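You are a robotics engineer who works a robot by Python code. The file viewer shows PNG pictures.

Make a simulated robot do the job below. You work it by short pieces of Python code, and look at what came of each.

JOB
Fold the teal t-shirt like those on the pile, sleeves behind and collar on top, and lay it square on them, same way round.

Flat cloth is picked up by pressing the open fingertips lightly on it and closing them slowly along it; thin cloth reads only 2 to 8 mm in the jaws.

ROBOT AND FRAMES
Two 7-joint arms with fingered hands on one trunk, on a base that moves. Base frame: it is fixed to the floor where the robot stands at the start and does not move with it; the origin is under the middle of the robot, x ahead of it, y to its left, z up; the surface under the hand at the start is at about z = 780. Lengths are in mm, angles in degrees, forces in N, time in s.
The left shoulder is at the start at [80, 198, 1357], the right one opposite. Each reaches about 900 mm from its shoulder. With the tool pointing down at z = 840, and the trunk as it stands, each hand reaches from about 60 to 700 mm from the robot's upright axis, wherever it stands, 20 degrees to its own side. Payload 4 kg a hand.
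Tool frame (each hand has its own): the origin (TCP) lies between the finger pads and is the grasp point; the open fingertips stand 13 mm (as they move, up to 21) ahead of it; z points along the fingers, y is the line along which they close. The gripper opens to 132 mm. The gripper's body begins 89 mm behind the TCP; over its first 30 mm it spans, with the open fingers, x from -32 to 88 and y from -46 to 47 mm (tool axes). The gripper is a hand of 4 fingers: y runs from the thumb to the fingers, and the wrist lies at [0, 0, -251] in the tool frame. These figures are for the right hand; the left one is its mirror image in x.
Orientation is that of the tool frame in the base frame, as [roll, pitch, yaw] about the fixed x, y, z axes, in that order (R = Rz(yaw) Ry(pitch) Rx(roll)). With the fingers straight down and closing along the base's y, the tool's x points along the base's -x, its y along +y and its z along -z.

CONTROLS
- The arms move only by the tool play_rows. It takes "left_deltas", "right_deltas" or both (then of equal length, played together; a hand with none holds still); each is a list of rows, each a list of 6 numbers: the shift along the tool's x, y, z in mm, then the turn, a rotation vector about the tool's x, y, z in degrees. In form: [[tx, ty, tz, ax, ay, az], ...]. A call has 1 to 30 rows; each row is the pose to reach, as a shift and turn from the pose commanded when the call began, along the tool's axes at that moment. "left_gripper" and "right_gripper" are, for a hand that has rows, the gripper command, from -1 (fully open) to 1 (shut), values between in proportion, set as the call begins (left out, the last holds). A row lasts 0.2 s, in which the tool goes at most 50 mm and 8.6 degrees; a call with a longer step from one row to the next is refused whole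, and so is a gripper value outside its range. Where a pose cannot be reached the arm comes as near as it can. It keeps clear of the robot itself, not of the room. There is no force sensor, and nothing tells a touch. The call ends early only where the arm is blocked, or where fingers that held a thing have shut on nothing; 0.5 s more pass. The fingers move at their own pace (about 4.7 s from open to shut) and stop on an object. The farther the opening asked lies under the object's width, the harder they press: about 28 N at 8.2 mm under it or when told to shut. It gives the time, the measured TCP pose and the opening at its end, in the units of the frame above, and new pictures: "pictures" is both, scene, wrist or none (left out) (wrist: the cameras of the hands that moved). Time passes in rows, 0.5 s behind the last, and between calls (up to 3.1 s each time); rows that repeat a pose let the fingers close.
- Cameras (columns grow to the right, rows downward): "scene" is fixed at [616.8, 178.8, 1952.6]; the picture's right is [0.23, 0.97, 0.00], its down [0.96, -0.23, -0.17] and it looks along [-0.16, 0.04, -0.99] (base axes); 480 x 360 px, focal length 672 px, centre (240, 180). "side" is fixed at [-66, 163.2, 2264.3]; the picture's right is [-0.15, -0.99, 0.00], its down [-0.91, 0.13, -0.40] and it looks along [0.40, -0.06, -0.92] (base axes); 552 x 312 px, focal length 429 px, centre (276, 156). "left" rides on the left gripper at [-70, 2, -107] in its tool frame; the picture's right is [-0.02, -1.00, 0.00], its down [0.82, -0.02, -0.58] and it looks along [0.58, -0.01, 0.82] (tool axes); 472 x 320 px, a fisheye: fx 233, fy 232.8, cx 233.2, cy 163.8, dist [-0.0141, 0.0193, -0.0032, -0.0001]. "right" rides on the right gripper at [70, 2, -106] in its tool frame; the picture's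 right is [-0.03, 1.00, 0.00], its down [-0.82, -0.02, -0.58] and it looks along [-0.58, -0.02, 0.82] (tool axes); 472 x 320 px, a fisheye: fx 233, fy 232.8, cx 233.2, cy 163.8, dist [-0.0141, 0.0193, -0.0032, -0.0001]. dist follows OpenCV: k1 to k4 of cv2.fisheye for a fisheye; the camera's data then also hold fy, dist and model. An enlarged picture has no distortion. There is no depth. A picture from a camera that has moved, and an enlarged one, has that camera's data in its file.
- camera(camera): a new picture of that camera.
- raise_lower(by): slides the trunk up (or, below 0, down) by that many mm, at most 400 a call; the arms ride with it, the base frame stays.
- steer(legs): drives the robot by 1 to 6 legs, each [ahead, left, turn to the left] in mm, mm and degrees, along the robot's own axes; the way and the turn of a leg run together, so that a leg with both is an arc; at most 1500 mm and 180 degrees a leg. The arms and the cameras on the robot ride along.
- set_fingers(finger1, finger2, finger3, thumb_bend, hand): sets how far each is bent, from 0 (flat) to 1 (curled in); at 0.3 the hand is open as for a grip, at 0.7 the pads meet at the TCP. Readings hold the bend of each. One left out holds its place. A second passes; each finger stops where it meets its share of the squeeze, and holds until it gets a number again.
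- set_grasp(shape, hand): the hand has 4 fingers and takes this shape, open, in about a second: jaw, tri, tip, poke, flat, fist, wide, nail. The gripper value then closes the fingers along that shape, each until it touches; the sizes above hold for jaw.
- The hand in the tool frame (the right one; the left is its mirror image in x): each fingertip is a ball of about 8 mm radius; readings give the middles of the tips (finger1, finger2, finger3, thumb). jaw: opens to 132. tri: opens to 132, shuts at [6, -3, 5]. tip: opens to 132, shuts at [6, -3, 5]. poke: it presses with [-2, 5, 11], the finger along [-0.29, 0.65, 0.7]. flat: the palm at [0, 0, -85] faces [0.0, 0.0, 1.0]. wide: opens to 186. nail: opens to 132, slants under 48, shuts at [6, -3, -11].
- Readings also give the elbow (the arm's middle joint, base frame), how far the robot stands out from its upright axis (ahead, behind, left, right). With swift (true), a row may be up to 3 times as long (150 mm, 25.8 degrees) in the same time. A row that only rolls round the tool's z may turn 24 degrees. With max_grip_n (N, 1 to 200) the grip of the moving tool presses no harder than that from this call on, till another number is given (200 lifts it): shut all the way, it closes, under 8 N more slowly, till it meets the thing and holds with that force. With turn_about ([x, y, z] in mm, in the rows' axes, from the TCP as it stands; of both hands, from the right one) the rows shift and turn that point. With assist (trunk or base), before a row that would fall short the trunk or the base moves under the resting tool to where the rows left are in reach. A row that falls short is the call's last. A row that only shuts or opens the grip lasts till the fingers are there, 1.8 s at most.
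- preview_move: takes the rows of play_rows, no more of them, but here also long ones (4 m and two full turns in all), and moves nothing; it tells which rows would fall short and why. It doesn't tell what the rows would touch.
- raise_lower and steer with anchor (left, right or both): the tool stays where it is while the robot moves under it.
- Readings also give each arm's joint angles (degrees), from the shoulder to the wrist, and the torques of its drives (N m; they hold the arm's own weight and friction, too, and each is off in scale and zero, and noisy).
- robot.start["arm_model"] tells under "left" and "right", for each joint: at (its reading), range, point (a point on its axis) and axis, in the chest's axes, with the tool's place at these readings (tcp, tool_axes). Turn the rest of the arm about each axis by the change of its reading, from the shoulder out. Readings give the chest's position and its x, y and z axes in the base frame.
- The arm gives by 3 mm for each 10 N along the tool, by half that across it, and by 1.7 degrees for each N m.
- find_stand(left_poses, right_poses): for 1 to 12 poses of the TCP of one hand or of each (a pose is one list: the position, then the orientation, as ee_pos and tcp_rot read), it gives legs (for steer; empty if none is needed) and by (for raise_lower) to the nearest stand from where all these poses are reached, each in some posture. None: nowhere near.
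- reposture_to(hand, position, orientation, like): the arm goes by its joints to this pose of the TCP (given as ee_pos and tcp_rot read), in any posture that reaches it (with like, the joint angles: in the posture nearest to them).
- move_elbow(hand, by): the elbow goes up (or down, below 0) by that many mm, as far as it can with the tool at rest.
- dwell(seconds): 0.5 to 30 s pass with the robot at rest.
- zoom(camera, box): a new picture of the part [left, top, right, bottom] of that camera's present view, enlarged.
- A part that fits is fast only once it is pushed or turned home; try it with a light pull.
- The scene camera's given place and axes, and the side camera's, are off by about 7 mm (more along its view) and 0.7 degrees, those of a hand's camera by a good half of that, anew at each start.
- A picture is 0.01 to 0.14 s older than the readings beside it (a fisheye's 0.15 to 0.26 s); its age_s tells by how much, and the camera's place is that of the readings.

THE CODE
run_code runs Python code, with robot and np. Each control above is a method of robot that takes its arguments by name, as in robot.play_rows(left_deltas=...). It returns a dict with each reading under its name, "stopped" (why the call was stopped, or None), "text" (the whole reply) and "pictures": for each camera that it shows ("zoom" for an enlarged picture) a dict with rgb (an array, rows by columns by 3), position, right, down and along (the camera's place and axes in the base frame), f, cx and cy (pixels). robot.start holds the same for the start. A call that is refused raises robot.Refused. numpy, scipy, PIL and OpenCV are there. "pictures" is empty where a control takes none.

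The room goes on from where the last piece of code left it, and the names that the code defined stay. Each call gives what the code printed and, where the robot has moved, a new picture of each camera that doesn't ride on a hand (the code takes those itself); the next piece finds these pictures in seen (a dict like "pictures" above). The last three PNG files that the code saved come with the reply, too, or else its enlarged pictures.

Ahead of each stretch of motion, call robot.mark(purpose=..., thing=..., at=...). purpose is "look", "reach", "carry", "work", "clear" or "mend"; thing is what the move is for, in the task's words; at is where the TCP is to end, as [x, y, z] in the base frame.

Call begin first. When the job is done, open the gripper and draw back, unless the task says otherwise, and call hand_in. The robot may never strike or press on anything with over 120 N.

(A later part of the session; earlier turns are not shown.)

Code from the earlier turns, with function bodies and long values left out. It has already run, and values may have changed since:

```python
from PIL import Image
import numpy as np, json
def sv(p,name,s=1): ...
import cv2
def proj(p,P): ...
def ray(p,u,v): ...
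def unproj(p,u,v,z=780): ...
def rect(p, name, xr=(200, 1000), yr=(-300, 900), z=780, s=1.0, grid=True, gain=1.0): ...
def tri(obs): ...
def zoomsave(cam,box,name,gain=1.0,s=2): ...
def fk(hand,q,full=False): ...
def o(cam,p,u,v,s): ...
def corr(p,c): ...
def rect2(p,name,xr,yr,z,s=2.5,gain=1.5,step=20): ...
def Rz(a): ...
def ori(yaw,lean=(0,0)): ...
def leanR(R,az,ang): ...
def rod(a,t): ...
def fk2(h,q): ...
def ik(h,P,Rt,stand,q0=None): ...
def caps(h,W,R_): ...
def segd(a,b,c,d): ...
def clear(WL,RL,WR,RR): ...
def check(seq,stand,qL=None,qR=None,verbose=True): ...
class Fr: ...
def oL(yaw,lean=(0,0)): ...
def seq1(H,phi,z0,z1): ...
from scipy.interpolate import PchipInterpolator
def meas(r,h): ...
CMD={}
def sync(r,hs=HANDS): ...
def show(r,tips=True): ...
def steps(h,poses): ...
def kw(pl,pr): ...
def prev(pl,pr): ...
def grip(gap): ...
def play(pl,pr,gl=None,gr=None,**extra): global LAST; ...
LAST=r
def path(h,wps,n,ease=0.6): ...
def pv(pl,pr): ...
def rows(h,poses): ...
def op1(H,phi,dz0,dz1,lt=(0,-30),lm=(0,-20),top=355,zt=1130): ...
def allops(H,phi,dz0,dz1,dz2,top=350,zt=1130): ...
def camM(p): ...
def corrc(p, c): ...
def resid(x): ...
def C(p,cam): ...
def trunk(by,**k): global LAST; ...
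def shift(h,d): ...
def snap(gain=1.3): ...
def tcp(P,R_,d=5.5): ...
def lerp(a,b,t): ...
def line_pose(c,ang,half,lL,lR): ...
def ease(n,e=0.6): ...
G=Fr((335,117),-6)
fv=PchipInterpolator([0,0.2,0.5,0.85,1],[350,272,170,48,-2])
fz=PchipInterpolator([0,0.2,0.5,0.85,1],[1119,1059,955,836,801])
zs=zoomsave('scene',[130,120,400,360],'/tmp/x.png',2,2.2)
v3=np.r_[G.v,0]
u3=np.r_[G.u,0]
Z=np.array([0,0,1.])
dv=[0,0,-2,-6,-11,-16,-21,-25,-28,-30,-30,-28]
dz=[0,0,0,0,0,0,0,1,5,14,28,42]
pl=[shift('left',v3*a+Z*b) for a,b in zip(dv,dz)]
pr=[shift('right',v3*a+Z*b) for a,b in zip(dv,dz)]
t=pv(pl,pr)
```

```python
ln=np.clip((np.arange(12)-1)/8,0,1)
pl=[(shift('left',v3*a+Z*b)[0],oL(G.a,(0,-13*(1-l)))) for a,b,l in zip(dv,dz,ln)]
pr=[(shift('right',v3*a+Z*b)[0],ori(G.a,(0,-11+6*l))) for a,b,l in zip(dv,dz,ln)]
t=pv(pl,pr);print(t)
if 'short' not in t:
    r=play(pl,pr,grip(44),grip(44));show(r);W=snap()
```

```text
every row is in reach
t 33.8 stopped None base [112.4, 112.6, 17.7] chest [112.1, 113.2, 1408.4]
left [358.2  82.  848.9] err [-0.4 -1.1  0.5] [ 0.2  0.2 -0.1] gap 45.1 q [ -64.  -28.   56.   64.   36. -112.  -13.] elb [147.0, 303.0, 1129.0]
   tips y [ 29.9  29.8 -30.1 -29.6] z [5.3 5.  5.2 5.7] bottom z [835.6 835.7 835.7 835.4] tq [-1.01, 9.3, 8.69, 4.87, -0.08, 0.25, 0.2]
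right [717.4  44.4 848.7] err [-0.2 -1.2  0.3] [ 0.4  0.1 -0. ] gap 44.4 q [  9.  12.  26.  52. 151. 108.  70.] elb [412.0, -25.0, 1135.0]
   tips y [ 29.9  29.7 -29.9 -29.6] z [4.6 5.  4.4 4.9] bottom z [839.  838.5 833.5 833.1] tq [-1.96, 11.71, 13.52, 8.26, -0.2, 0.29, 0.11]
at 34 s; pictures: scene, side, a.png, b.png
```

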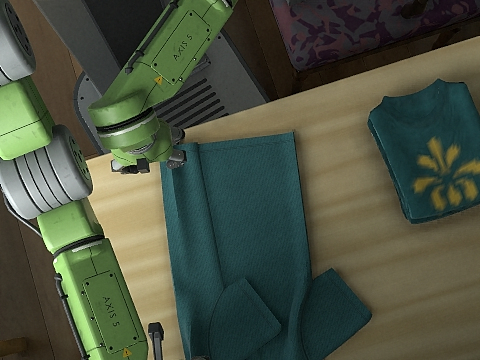

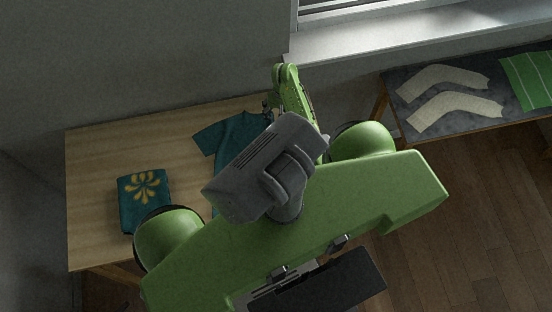

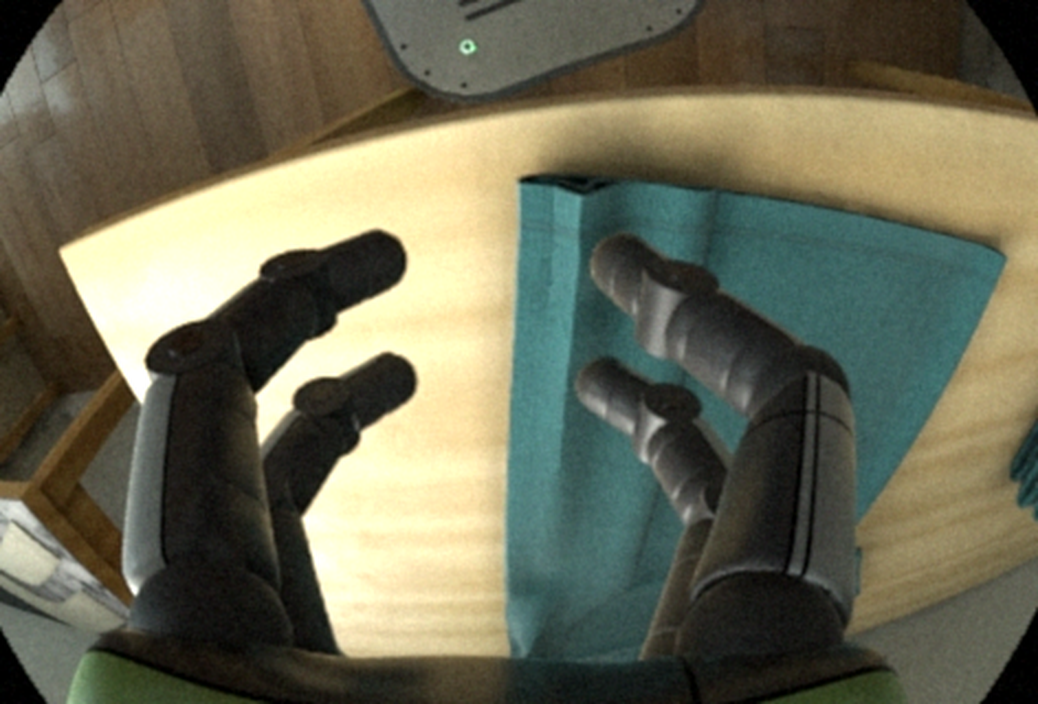

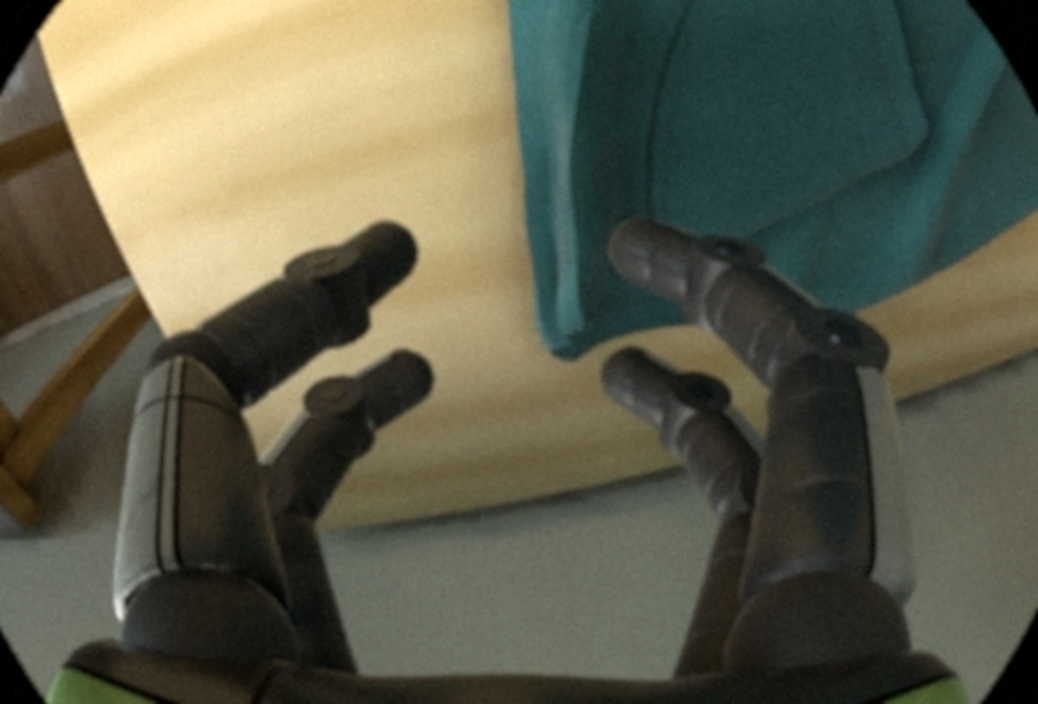

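```python
def rectG(p,name,Fg,ur,vr,z,s=2.0,gain=1.8,step=20):
    us=np.arange(ur[1],ur[0],-1/s);vs=np.arange(vr[1],vr[0],-1/s)
    U,V=np.meshgrid(us,vs,indexing='ij')
    XY=Fg.o+U[...,None]*Fg.u+V[...,None]*Fg.v
    P=np.concatenate([XY,np.full(U.shape+(1,),float(z))],-1)
    uv=proj(p,P).astype(np.float32)
    im=cv2.remap(np.asarray(p['rgb']).astype(np.uint8),uv[...,0]-0.5,uv[...,1]-0.5,cv2.INTER_CUBIC)
    im=np.clip(im.astype(float)*gain,0,255).astype(np.uint8)
    ov=im.copy()
    gx=range(int(np.ceil(ur[0]/step)*step),int(ur[1])+1,step);gy=range(int(np.ceil(vr[0]/step)*step),int(vr[1])+1,step)
    for x in gx:
        r=int((ur[1]-x)*s);cv2.line(ov,(0,r),(im.shape[1],r),(255,255,255),1)
    for y in gy:
        c=int((vr[1]-y)*s);cv2.line(ov,(c,0),(c,im.shape[0]),(255,255,255),1)
    im=cv2.addWeighted(ov,0.18,im,0.82,0)
    for x in gx: cv2.putText(im,str(x),(2,int((ur[1]-x)*s)-2),cv2.FONT_HERSHEY_SIMPLEX,0.38,(255,0,0),1)
    for y in gy: cv2.putText(im,str(y),(int((vr[1]-y)*s)+2,12),cv2.FONT_HERSHEY_SIMPLEX,0.38,(255,0,0),1)
    if name: Image.fromarray(im).save(name)
    return im
zs=robot.zoom(camera='scene',box=[130,120,400,360])['pictures']['zoom']
rectG(C(zs,'scene'),'a.png',G,(-30,470),(-60,360),786,2.2)
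zr=robot.zoom(camera='right',box=[200,0,472,200])['pictures']['zoom']
rectG(C(zr,'right'),'b.png',G,(200,470),(-60,360),788,2.4,2.4)
zoomsave('left',[220,60,340,140],'c.png',2,2.2);
```

```text
at 34 s; pictures: a.png, b.png, c.png
```

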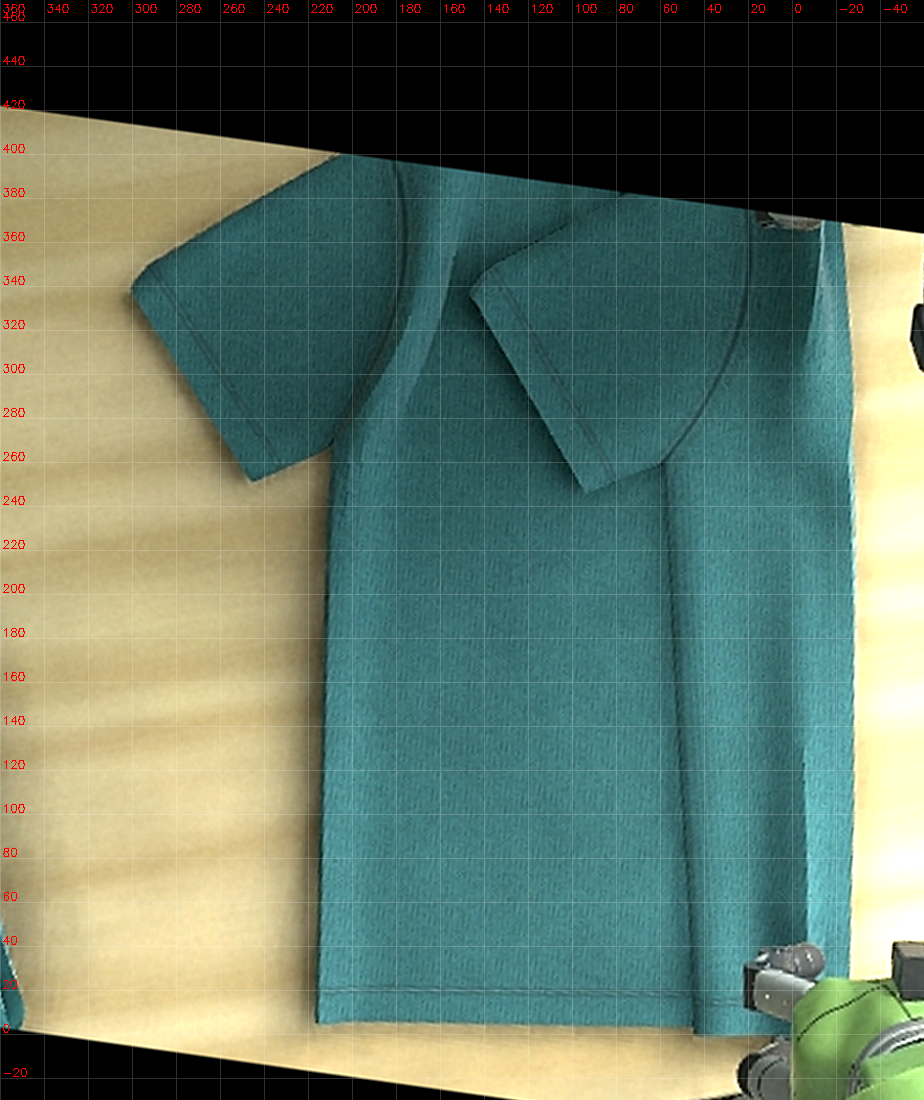

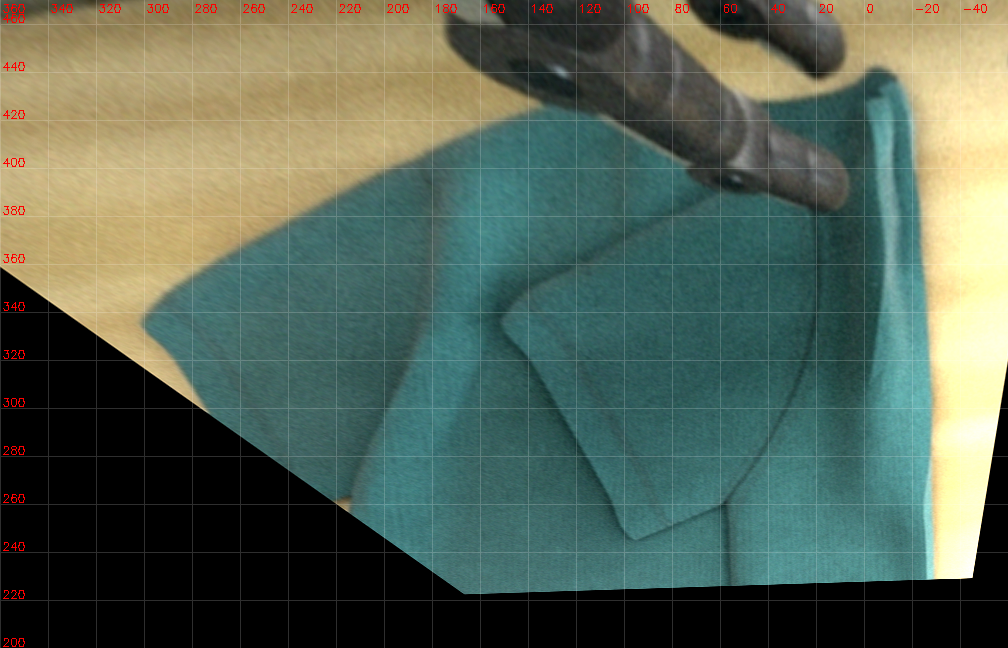

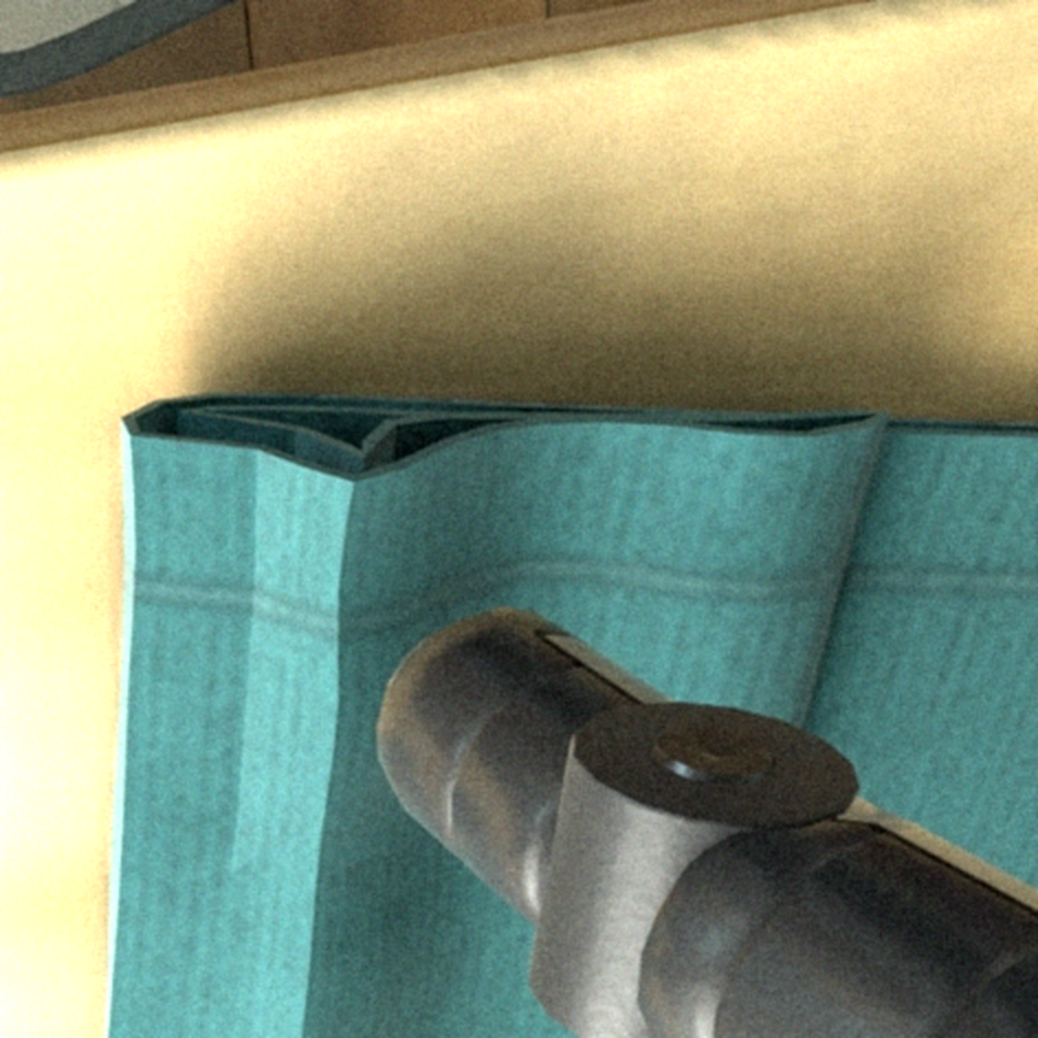

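```python
CA=32.8;nrm=np.array([-np.sin(np.radians(CA)),np.cos(np.radians(CA))])
cuff=np.array([302,277.5]);pr_uv=cuff-nrm*23.5
pl_uv=np.array([30,216-23.0+1.5])
RLp=oL(G.a);RRp=ori(G.a+CA)
pl=path('left',[(G(34,90,905),RLp,0.5),(G(*pl_uv,945),RLp,1)],12)
pr=path('right',[(G(350,110,915),ori(G.a+15),0.5),(G(*pr_uv,945),RRp,1)],12)
t=pv(pl,pr);print(t,steps('left',pl),steps('right',pr))
# later poses, with the trunk 125 lower
a=Z*125
print(pv(pl+[(G(*pl_uv,795)+a,RLp),(G(30,145,840)+a,RLp),(G(30,110,805)+a,RLp),(G(30,70,850)+a,RLp)],
         pr+[(G(*pr_uv,795)+a,RRp),(G(321,145,895)+a,ori(G.a,(-22,0))),(G(321,42,808)+a,ori(G.a-CA)),(G(321,5,850)+a,ori(G.a-CA))]))
```

```text
every row is in reach (np.float64(27.6), np.float64(0.0)) (np.float64(34.6), np.float64(4.0))
every row is in reach
at 34 s; pictures: scene, side
```

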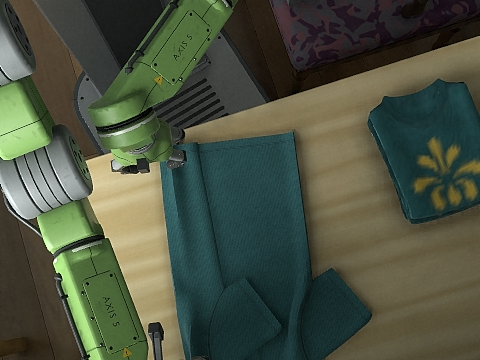

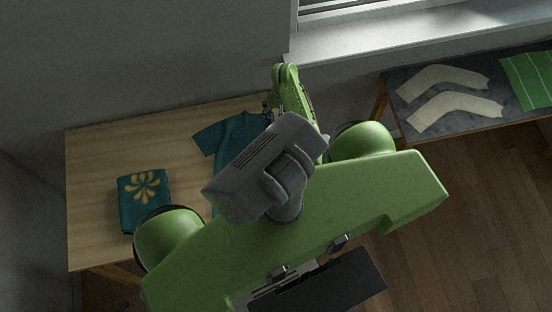

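```python
robot.mark(purpose='reach',thing='teal t-shirt, free hem corner and free sleeve cuff',at=[float(x) for x in G(*pr_uv,795)])
r=play(pl,pr,grip(27),grip(27));show(r,False)
r=trunk(-128);show(r);W=snap()
def tips(r,h):
    P,R_=meas(r,h);return (R_@np.array(r[h+'_fingertips']).T).T+P
def overlay(h,Fg,ur,vr,z,r=None,s=3,gain=1.8,box=None):
    p=robot.zoom(camera=h,box=box or [130,20,340,230])['pictures']['zoom']
    im=rectG(C(p,h),None,Fg,ur,vr,z,s,gain)
    for T in tips(r or LAST,h):
        u,v=Fg.inv(T);cv2.circle(im,(int((vr[1]-v)*s),int((ur[1]-u)*s)),int(8*s),(255,0,0),1)
    return im
a=overlay('left',G,(-30,130),(100,260),784);b=overlay('right',G,(230,390),(180,340),784,gain=2.5)
Image.fromarray(np.hstack([a,b])).save('c.png')
```

```text
t 37.5 stopped None base [112.4, 112.6, 17.7] chest [111.8, 115.1, 1408.0]
left [384.6 305.6 946.1] err [-0.6 -1.7  1.1] [ 0.2  0.1 -0.1] gap 27.6 q [ -23.  -51.   69.   87.   48. -133.  -42.] elb [80.0, 330.0, 1155.0]
right [674.9 339.3 945.6] err [-0.  -1.1  0.6] [ 0.1  0.2 -0. ] gap 27.6 q [-24.  40.  19.  32. 144. 112.  69.] elb [447.0, 132.0, 1225.0]
t 39.8 stopped None base [112.4, 112.6, 17.7] chest [111.5, 115.0, 1281.4]
left [384.5 305.5 818.3] err [-0.7 -1.8  1.3] [ 0.2  0.1 -0.1] gap 27.6 q [ -23.  -51.   68.   87.   48. -133.  -42.] elb [80.0, 330.0, 1026.0]
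   tips y [ 21.3  21.2 -20.8 -20.9] z [3.9 4.8 4.4 4.9] bottom z [806.4 805.4 805.9 805.5] tq [-1.25, 3.97, 7.5, 4.62, -0.02, 0.27, 0.2]
right [674.1 339.2 818.7] err [-0.8 -1.2  1.7] [0.2 0.1 0. ] gap 27.6 q [-24.  40.  20.  32. 144. 112.  69.] elb [446.0, 131.0, 1098.0]
   tips y [ 20.7  22.5 -21.  -22.4] z [4.9 5.3 4.8 4.5] bottom z [805.9 805.5 805.8 806.1] tq [-2.08, 17.94, 14.17, 7.59, -0.2, 0.16, 0.15]
at 40 s; pictures: scene, side, a.png, b.png, c.png
```

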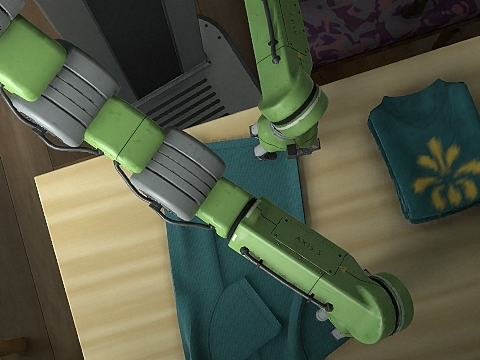

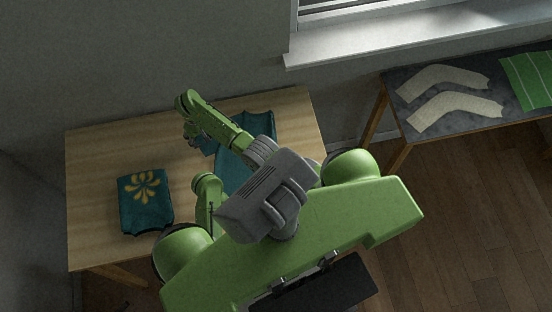

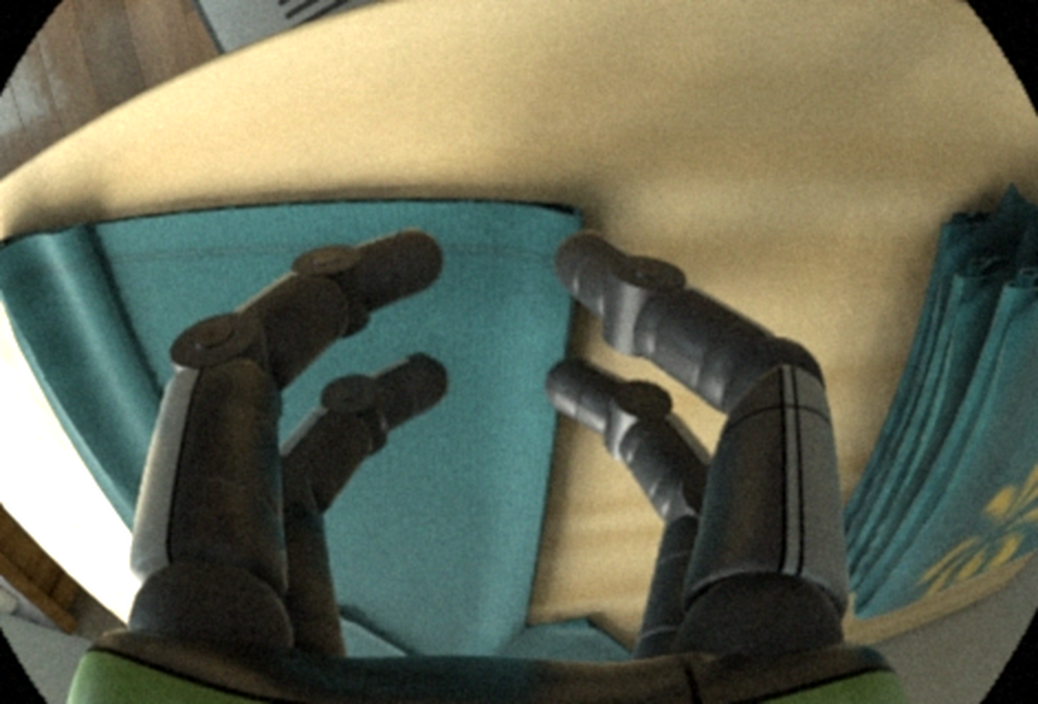

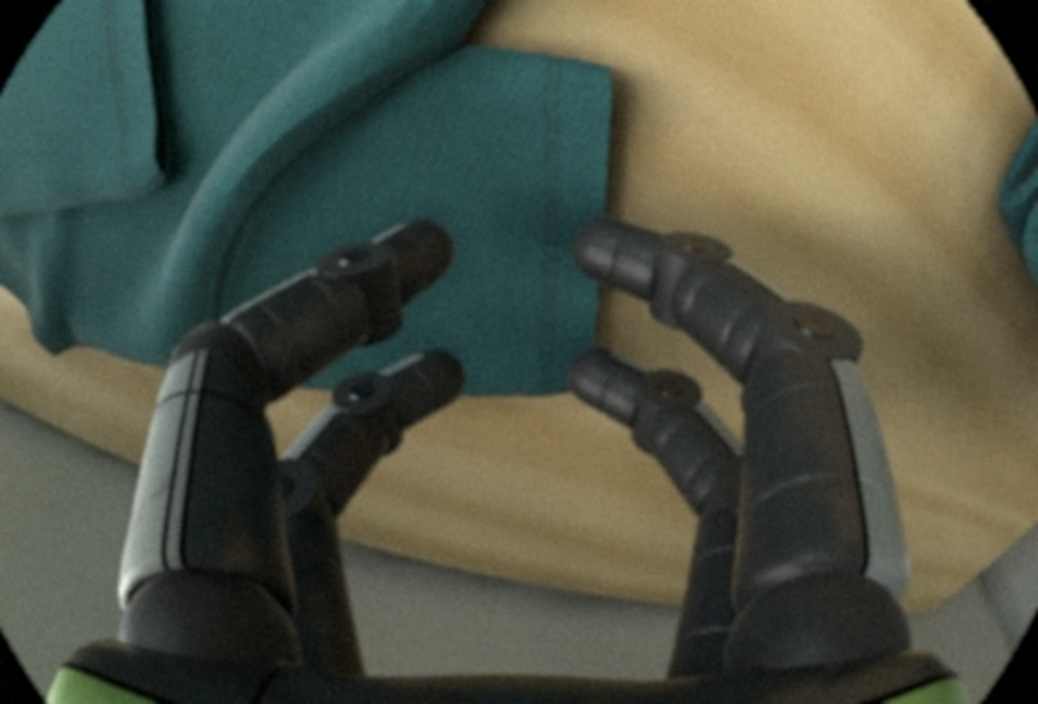

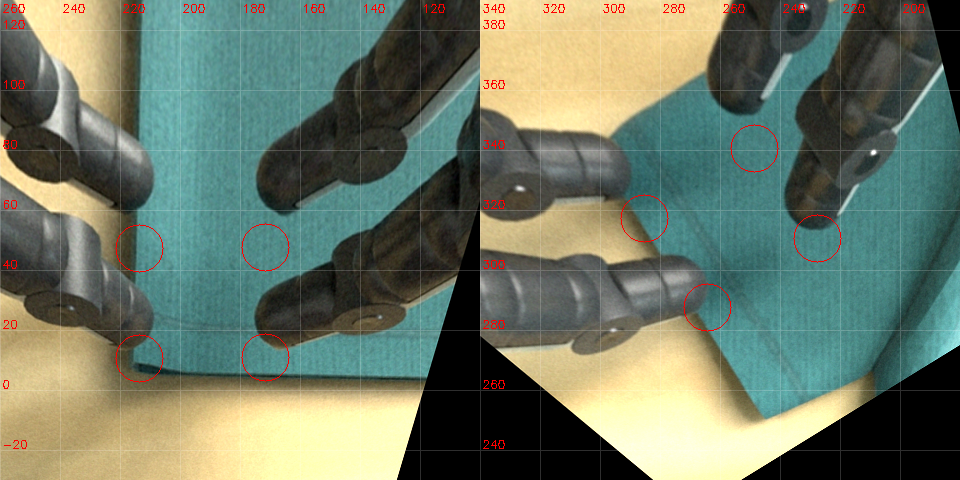

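```python
dl=u3*2-v3*1;zl_=791.8-CMD['left'][0][2];zr_=792.0-CMD['right'][0][2]
fr=[0.35,0.7,0.9,1.0]
r=play([shift('left',dl*min(1,f*1.4)+Z*zl_*f) for f in fr],[shift('right',Z*zr_*f) for f in fr]);show(r)
n3=np.r_[G.u*nrm[0]+G.v*nrm[1],0]
fr=[0.15,0.38,0.6,0.82,1,1,1,1]
r=play([shift('left',-v3*12*f+Z*0.5*f) for f in fr],[shift('right',-n3*12*f+Z*0.5*f) for f in fr],1,1);show(r)
zoomsave('left',[160,60,310,210],'a.png',2,2.2);zoomsave('right',[160,50,320,210],'b.png',2.5,2.2);
```

```text
t 41.0 stopped None base [112.4, 112.6, 17.7] chest [110.2, 114.0, 1281.6]
left [387.3 304.  795.9] err [ 0.2 -2.1  4.1] [ 0.1 -0.  -0.2] gap 28.0 q [ -23.  -48.   64.   86.   46. -128.  -46.] elb [82.0, 330.0, 1018.0]
   tips y [ 21.3  21.2 -20.8 -20.9] z [3.9 4.8 4.4 4.9] bottom z [784.  783.1 783.5 783. ] tq [-0.8, 1.11, 5.86, 2.91, -0.13, 0.14, 0.19]
right [674.4 339.2 796. ] err [-0.5 -1.2  4. ] [0.3 0.  0. ] gap 28.0 q [-24.  43.  14.  31. 147. 106.  72.] elb [449.0, 134.0, 1097.0]
   tips y [ 20.7  20.3 -21.  -22.4] z [4.9 4.4 4.8 4.5] bottom z [783.2 783.7 783.1 783.4] tq [-2.52, 15.83, 11.88, 6.03, -0.15, 0.1, 0.12]
t 43.1 stopped None base [112.4, 112.6, 17.7] chest [110.0, 114.4, 1281.4]
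left [386.3 292.3 796.3] err [ 0.5 -1.9  4. ] [ 0.3 -0.1 -0.1] gap 0.0 q [ -26.  -48.   65.   86.   45. -128.  -43.] elb [82.0, 332.0, 1019.0]
   tips y [ 8.8  8.1 -9.4 -5.5] z [5.4 5.1 6.1 6.2] bottom z [782.8 783.2 782.3 782.1] tq [-2.01, 0.48, 5.71, 3.37, 0.19, 0.18, 0.25]
right [680.6 328.8 796.6] err [ 0.2 -0.9  4.1] [ 0.4 -0.1 -0.1] gap 0.0 q [-23.  41.  16.  32. 146. 107.  70.] elb [450.0, 127.0, 1093.0]
   tips y [ 9.9  8.5 -7.  -5.1] z [5.1 6.  6.3 4.9] bottom z [783.5 782.7 782.4 783.6] tq [-1.99, 14.43, 11.78, 6.12, -0.38, 0.16, 0.12]
at 43 s; pictures: scene, side, a.png, b.png
```

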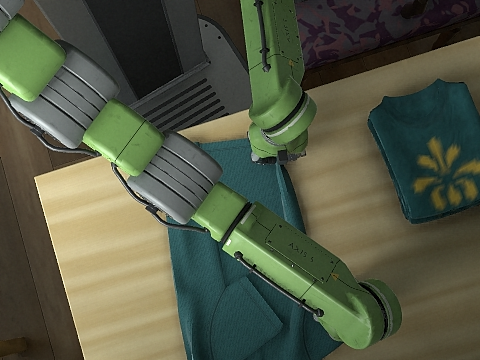

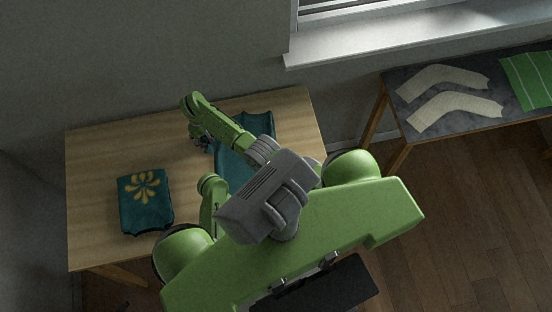

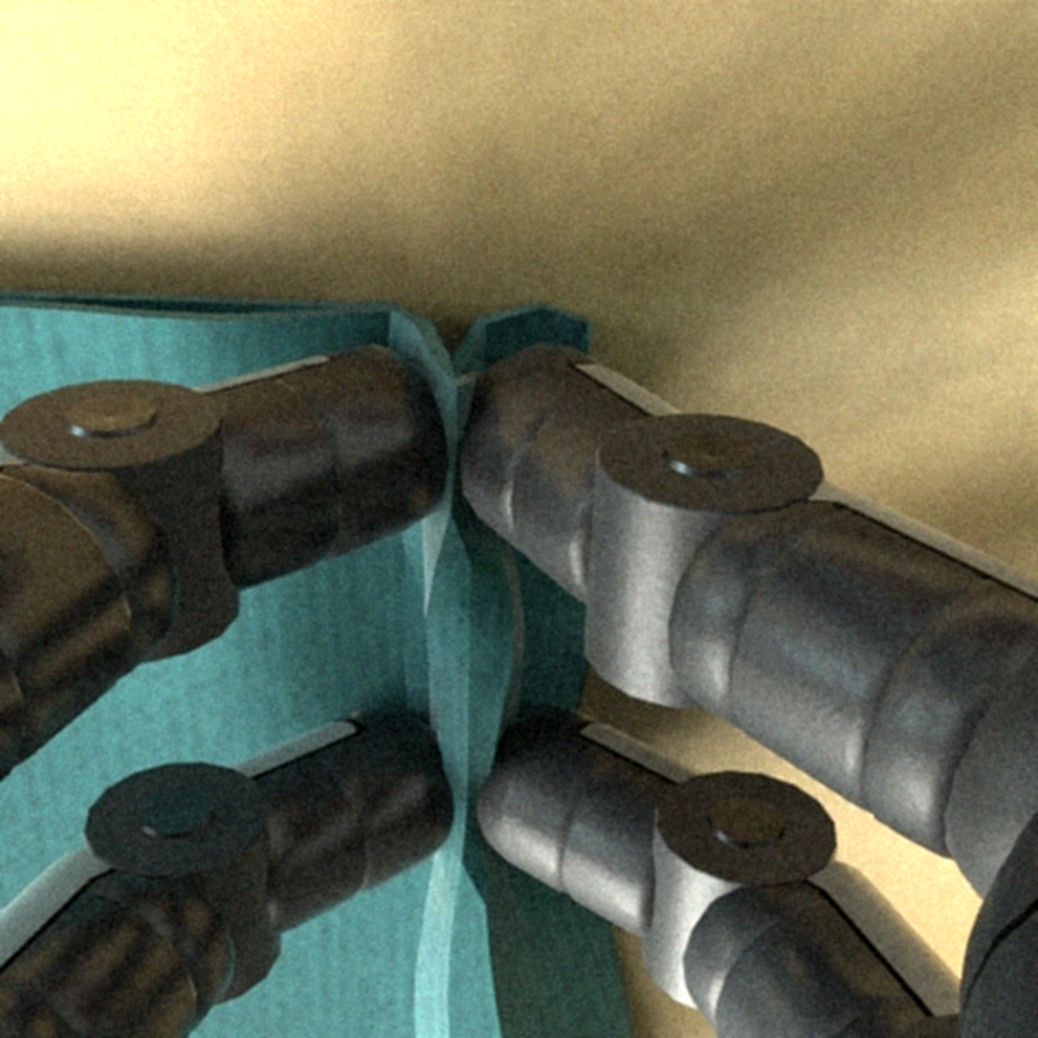

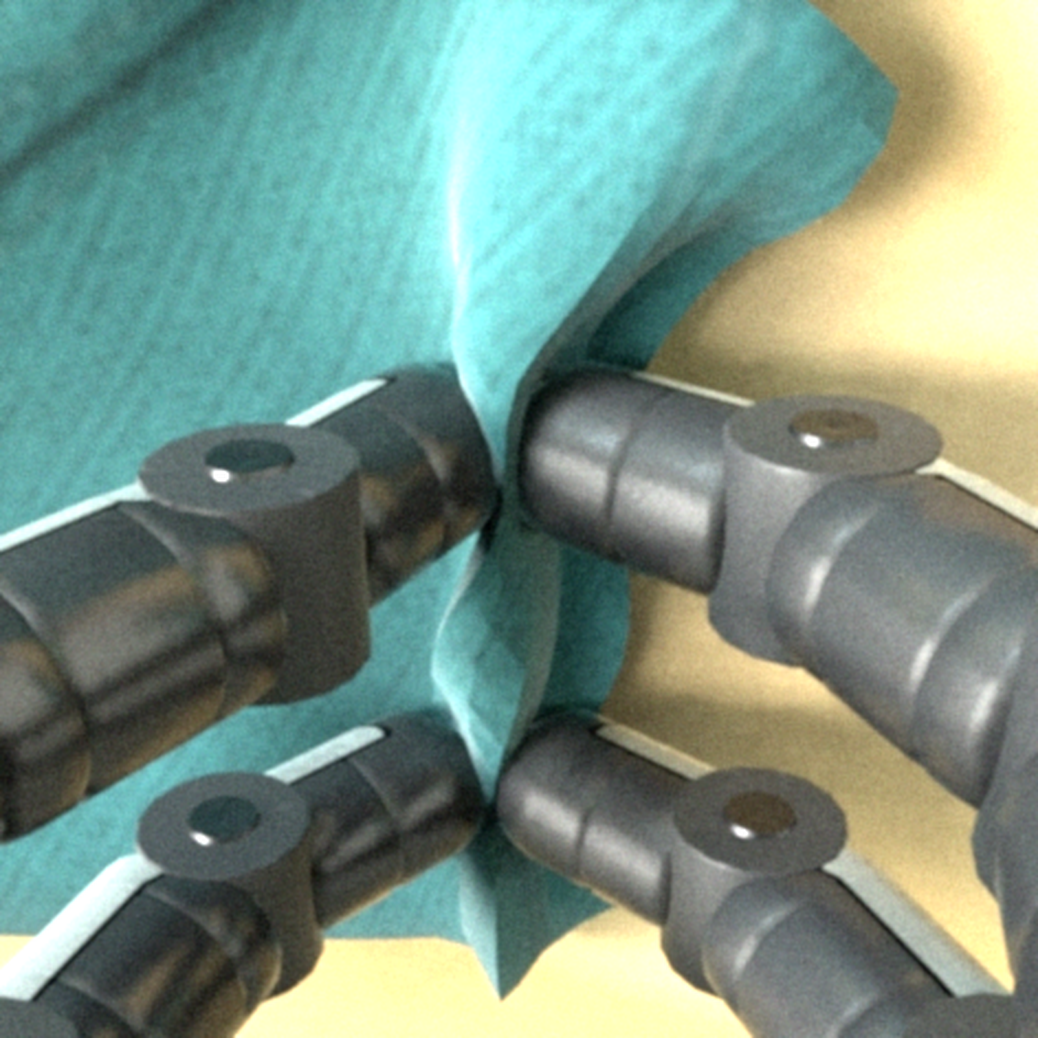

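```python
robot.mark(purpose='work',thing='teal t-shirt: fold the second side and sleeve onto the back',at=[float(x) for x in G(321,42,812)])
aL=G.inv(CMD['left'][0]);aR=G.inv(CMD['right'][0]);print(aL,aR)
pl=[];pr=[]
for s in ease(18,0.5):
    th=np.pi*s;k=(1-np.cos(th))/2
    vL=lerp(aL[1],112,k);zL=lerp(787,801,k)+29*np.sin(th)**0.8 if s<1 else 801
    vR=lerp(aR[1],44,k);zR=lerp(787,805,k)+84*np.sin(th) if s<1 else 805
    pl.append(tcp(G(aL[0],vL,zL),oL(G.a,(0,-16*k))))
    yaw=G.a+CA*np.cos(th)
    Rr=leanR(leanR(ori(yaw),G.a+180,22*np.sin(th)),G.a-90,10*k)
    pr.append(tcp(G(aR[0]-1.5*np.sin(th),vR,zR),Rr))
t=pv(pl,pr);print(t,steps('left',pl),steps('right',pr))
if 'short' not in t:
    r=play(pl,pr);show(r);W=snap()
```

```text
[ 32.  181.5] [321.23064147 247.65988558]
every row is in reach (np.float64(8.2), np.float64(1.8)) (np.float64(23.0), np.float64(7.8))
t 47.8 stopped None base [112.4, 112.6, 17.7] chest [111.4, 113.6, 1281.4]
left [378.  221.6 807.1] err [-0.4 -1.9  0.8] [ 0.2  0.1 -0. ] gap 0.0 q [ -53.  -45.   73.   71.   37. -137.  -12.] elb [120.0, 330.0, 1032.0]
   tips y [ 8.4  8.1 -9.4 -5.5] z [4.7 5.1 6.1 6.2] bottom z [792.3 791.9 795.8 794.7] tq [-1.31, 4.64, 7.96, 5.15, -0.3, 0.04, 0.19]
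right [658.2 123.8 811.6] err [-0.8 -2.4  1.2] [ 0.2 -0.  -0. ] gap 0.0 q [  0.  -1.  36.  72. 142. 131. 102.] elb [365.0, -12.0, 998.0]
   tips y [ 9.9  8.5 -7.  -4. ] z [5.1 6.  6.3 4.4] bottom z [801.8 797.3 794.6 800.4] tq [-2.46, 9.65, 12.86, 8.22, -0.1, 0.24, 0.15]
at 48 s; pictures: scene, side, a.png, b.png
```

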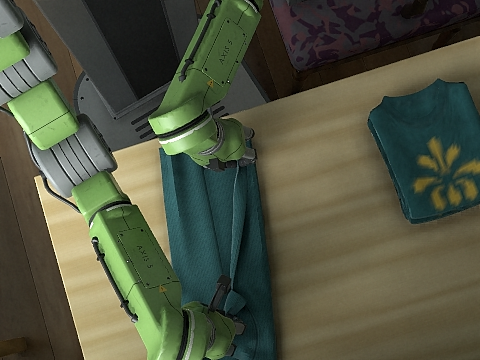

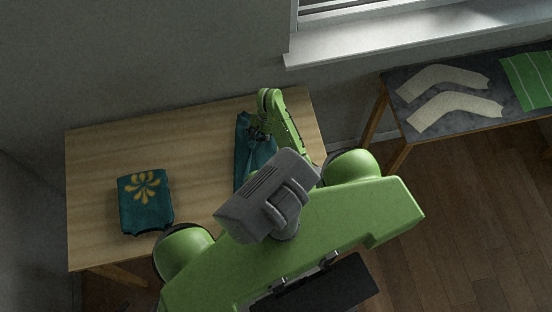

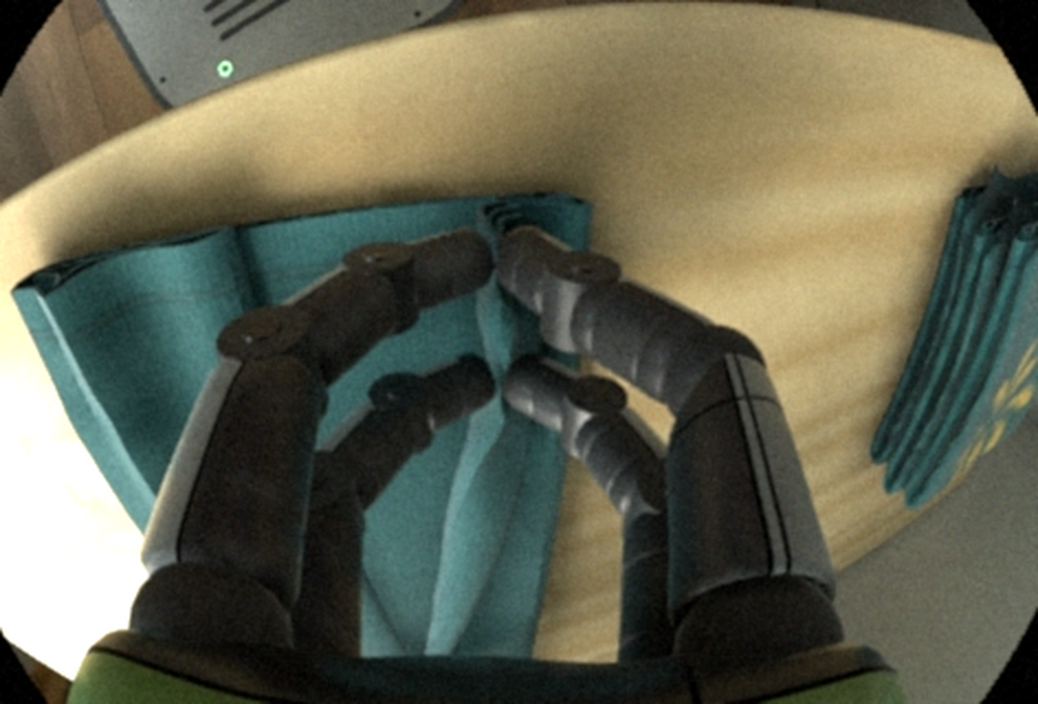

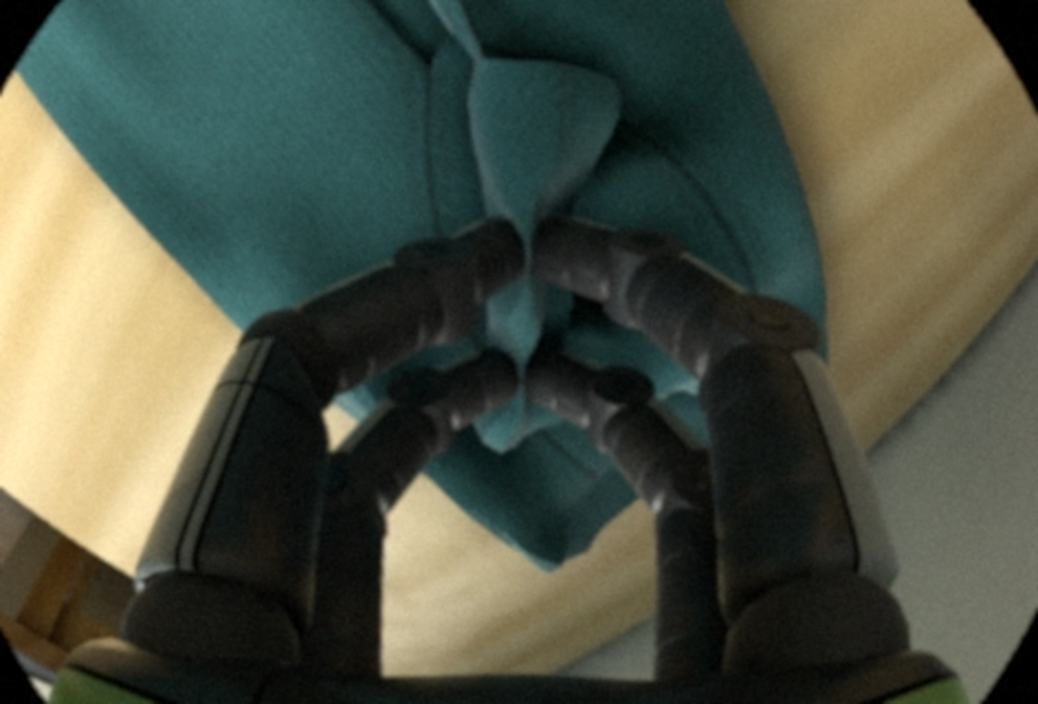

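```python
zs=robot.zoom(camera='scene',box=[110,120,380,360])['pictures']['zoom']
a=rectG(C(zs,'scene'),None,G,(-30,470),(-60,200),787,2.0)
zd=robot.zoom(camera='side',box=[210,95,310,195])['pictures']['zoom']
b=rectG(C(zd,'side'),None,G,(-30,470),(-60,200),787,2.0,2.6)
Image.fromarray(np.hstack([a,b])).save('a.png')
zoomsave('left',[180,60,300,180],'b.png',2,2.2);zoomsave('right',[160,0,420,280],'c.png',2.8,2.2);
```

```text
at 53 s; pictures: a.png, b.png, c.png
```

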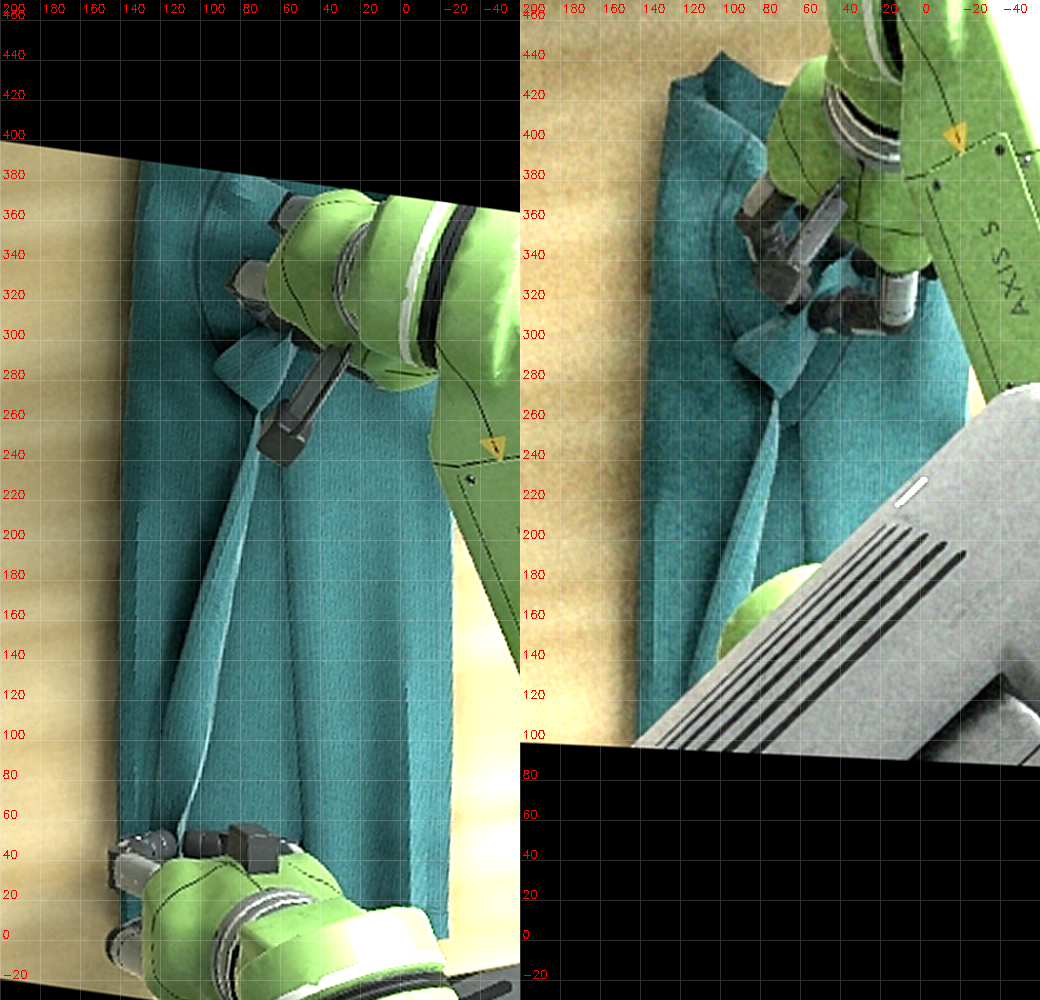

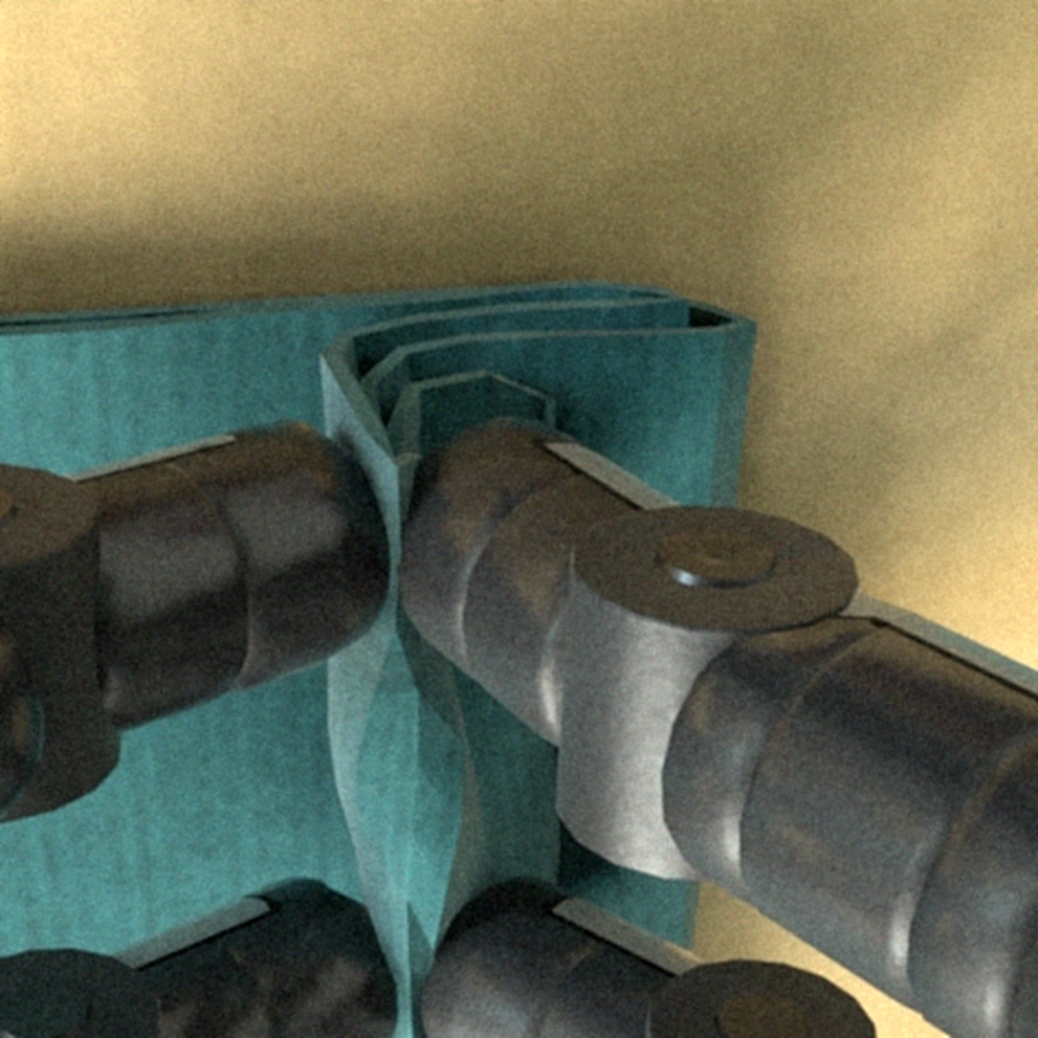

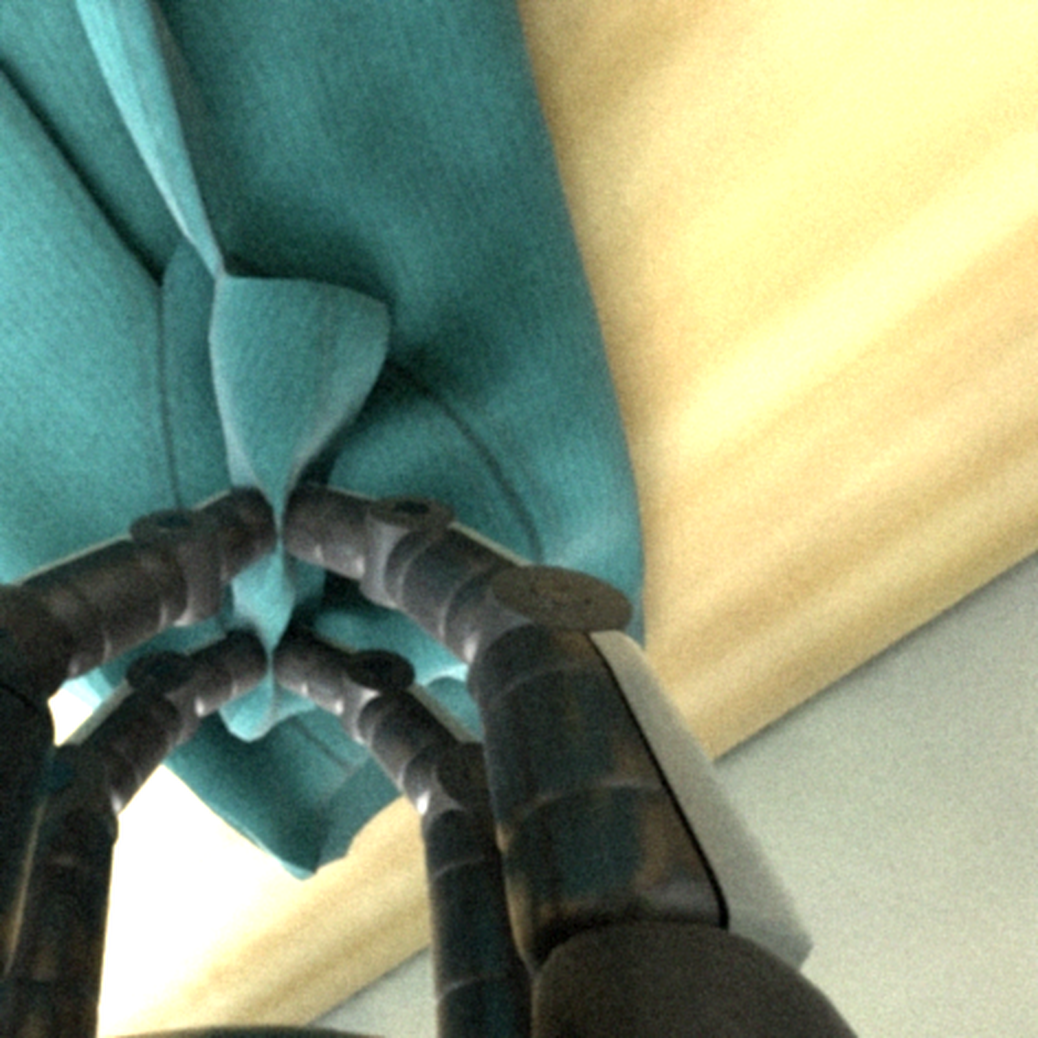

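```python
pr=[shift('right',v3*a+u3*c+Z*b) for a,c,b in [(4,1,12),(12,3,28),(19,5,34),(19,6,24),(17,6,10),(16,6,0)]]
t=pv(None,pr);print(t)
r=play(None,pr);show(r,False)
zs=robot.zoom(camera='scene',box=[110,120,380,360])['pictures']['zoom']
a=rectG(C(zs,'scene'),None,G,(-30,470),(-60,200),787,2.0)
zd=robot.zoom(camera='side',box=[210,95,310,195])['pictures']['zoom']
b=rectG(C(zd,'side'),None,G,(-30,470),(-60,200),787,2.0,2.6)
Image.fromarray(np.hstack([a,b])).save('a.png')
```

```text
every row is in reach
t 54.7 stopped None base [112.4, 112.6, 17.7] chest [111.3, 113.7, 1281.4]
left [377.9 221.8 807. ] err [-0.5 -1.7  0.7] [ 0.2  0.1 -0. ] gap 0.0 q [ -53.  -45.   73.   71.   37. -137.  -12.] elb [120.0, 330.0, 1032.0]
right [665.9 139.6 810.7] err [-0.7 -1.9  0.3] [ 0.2 -0.  -0. ] gap 0.0 q [ -2.   2.  34.  71. 143. 129. 104.] elb [375.0, -5.0, 1001.0]
at 55 s; pictures: scene, side, a.png
```

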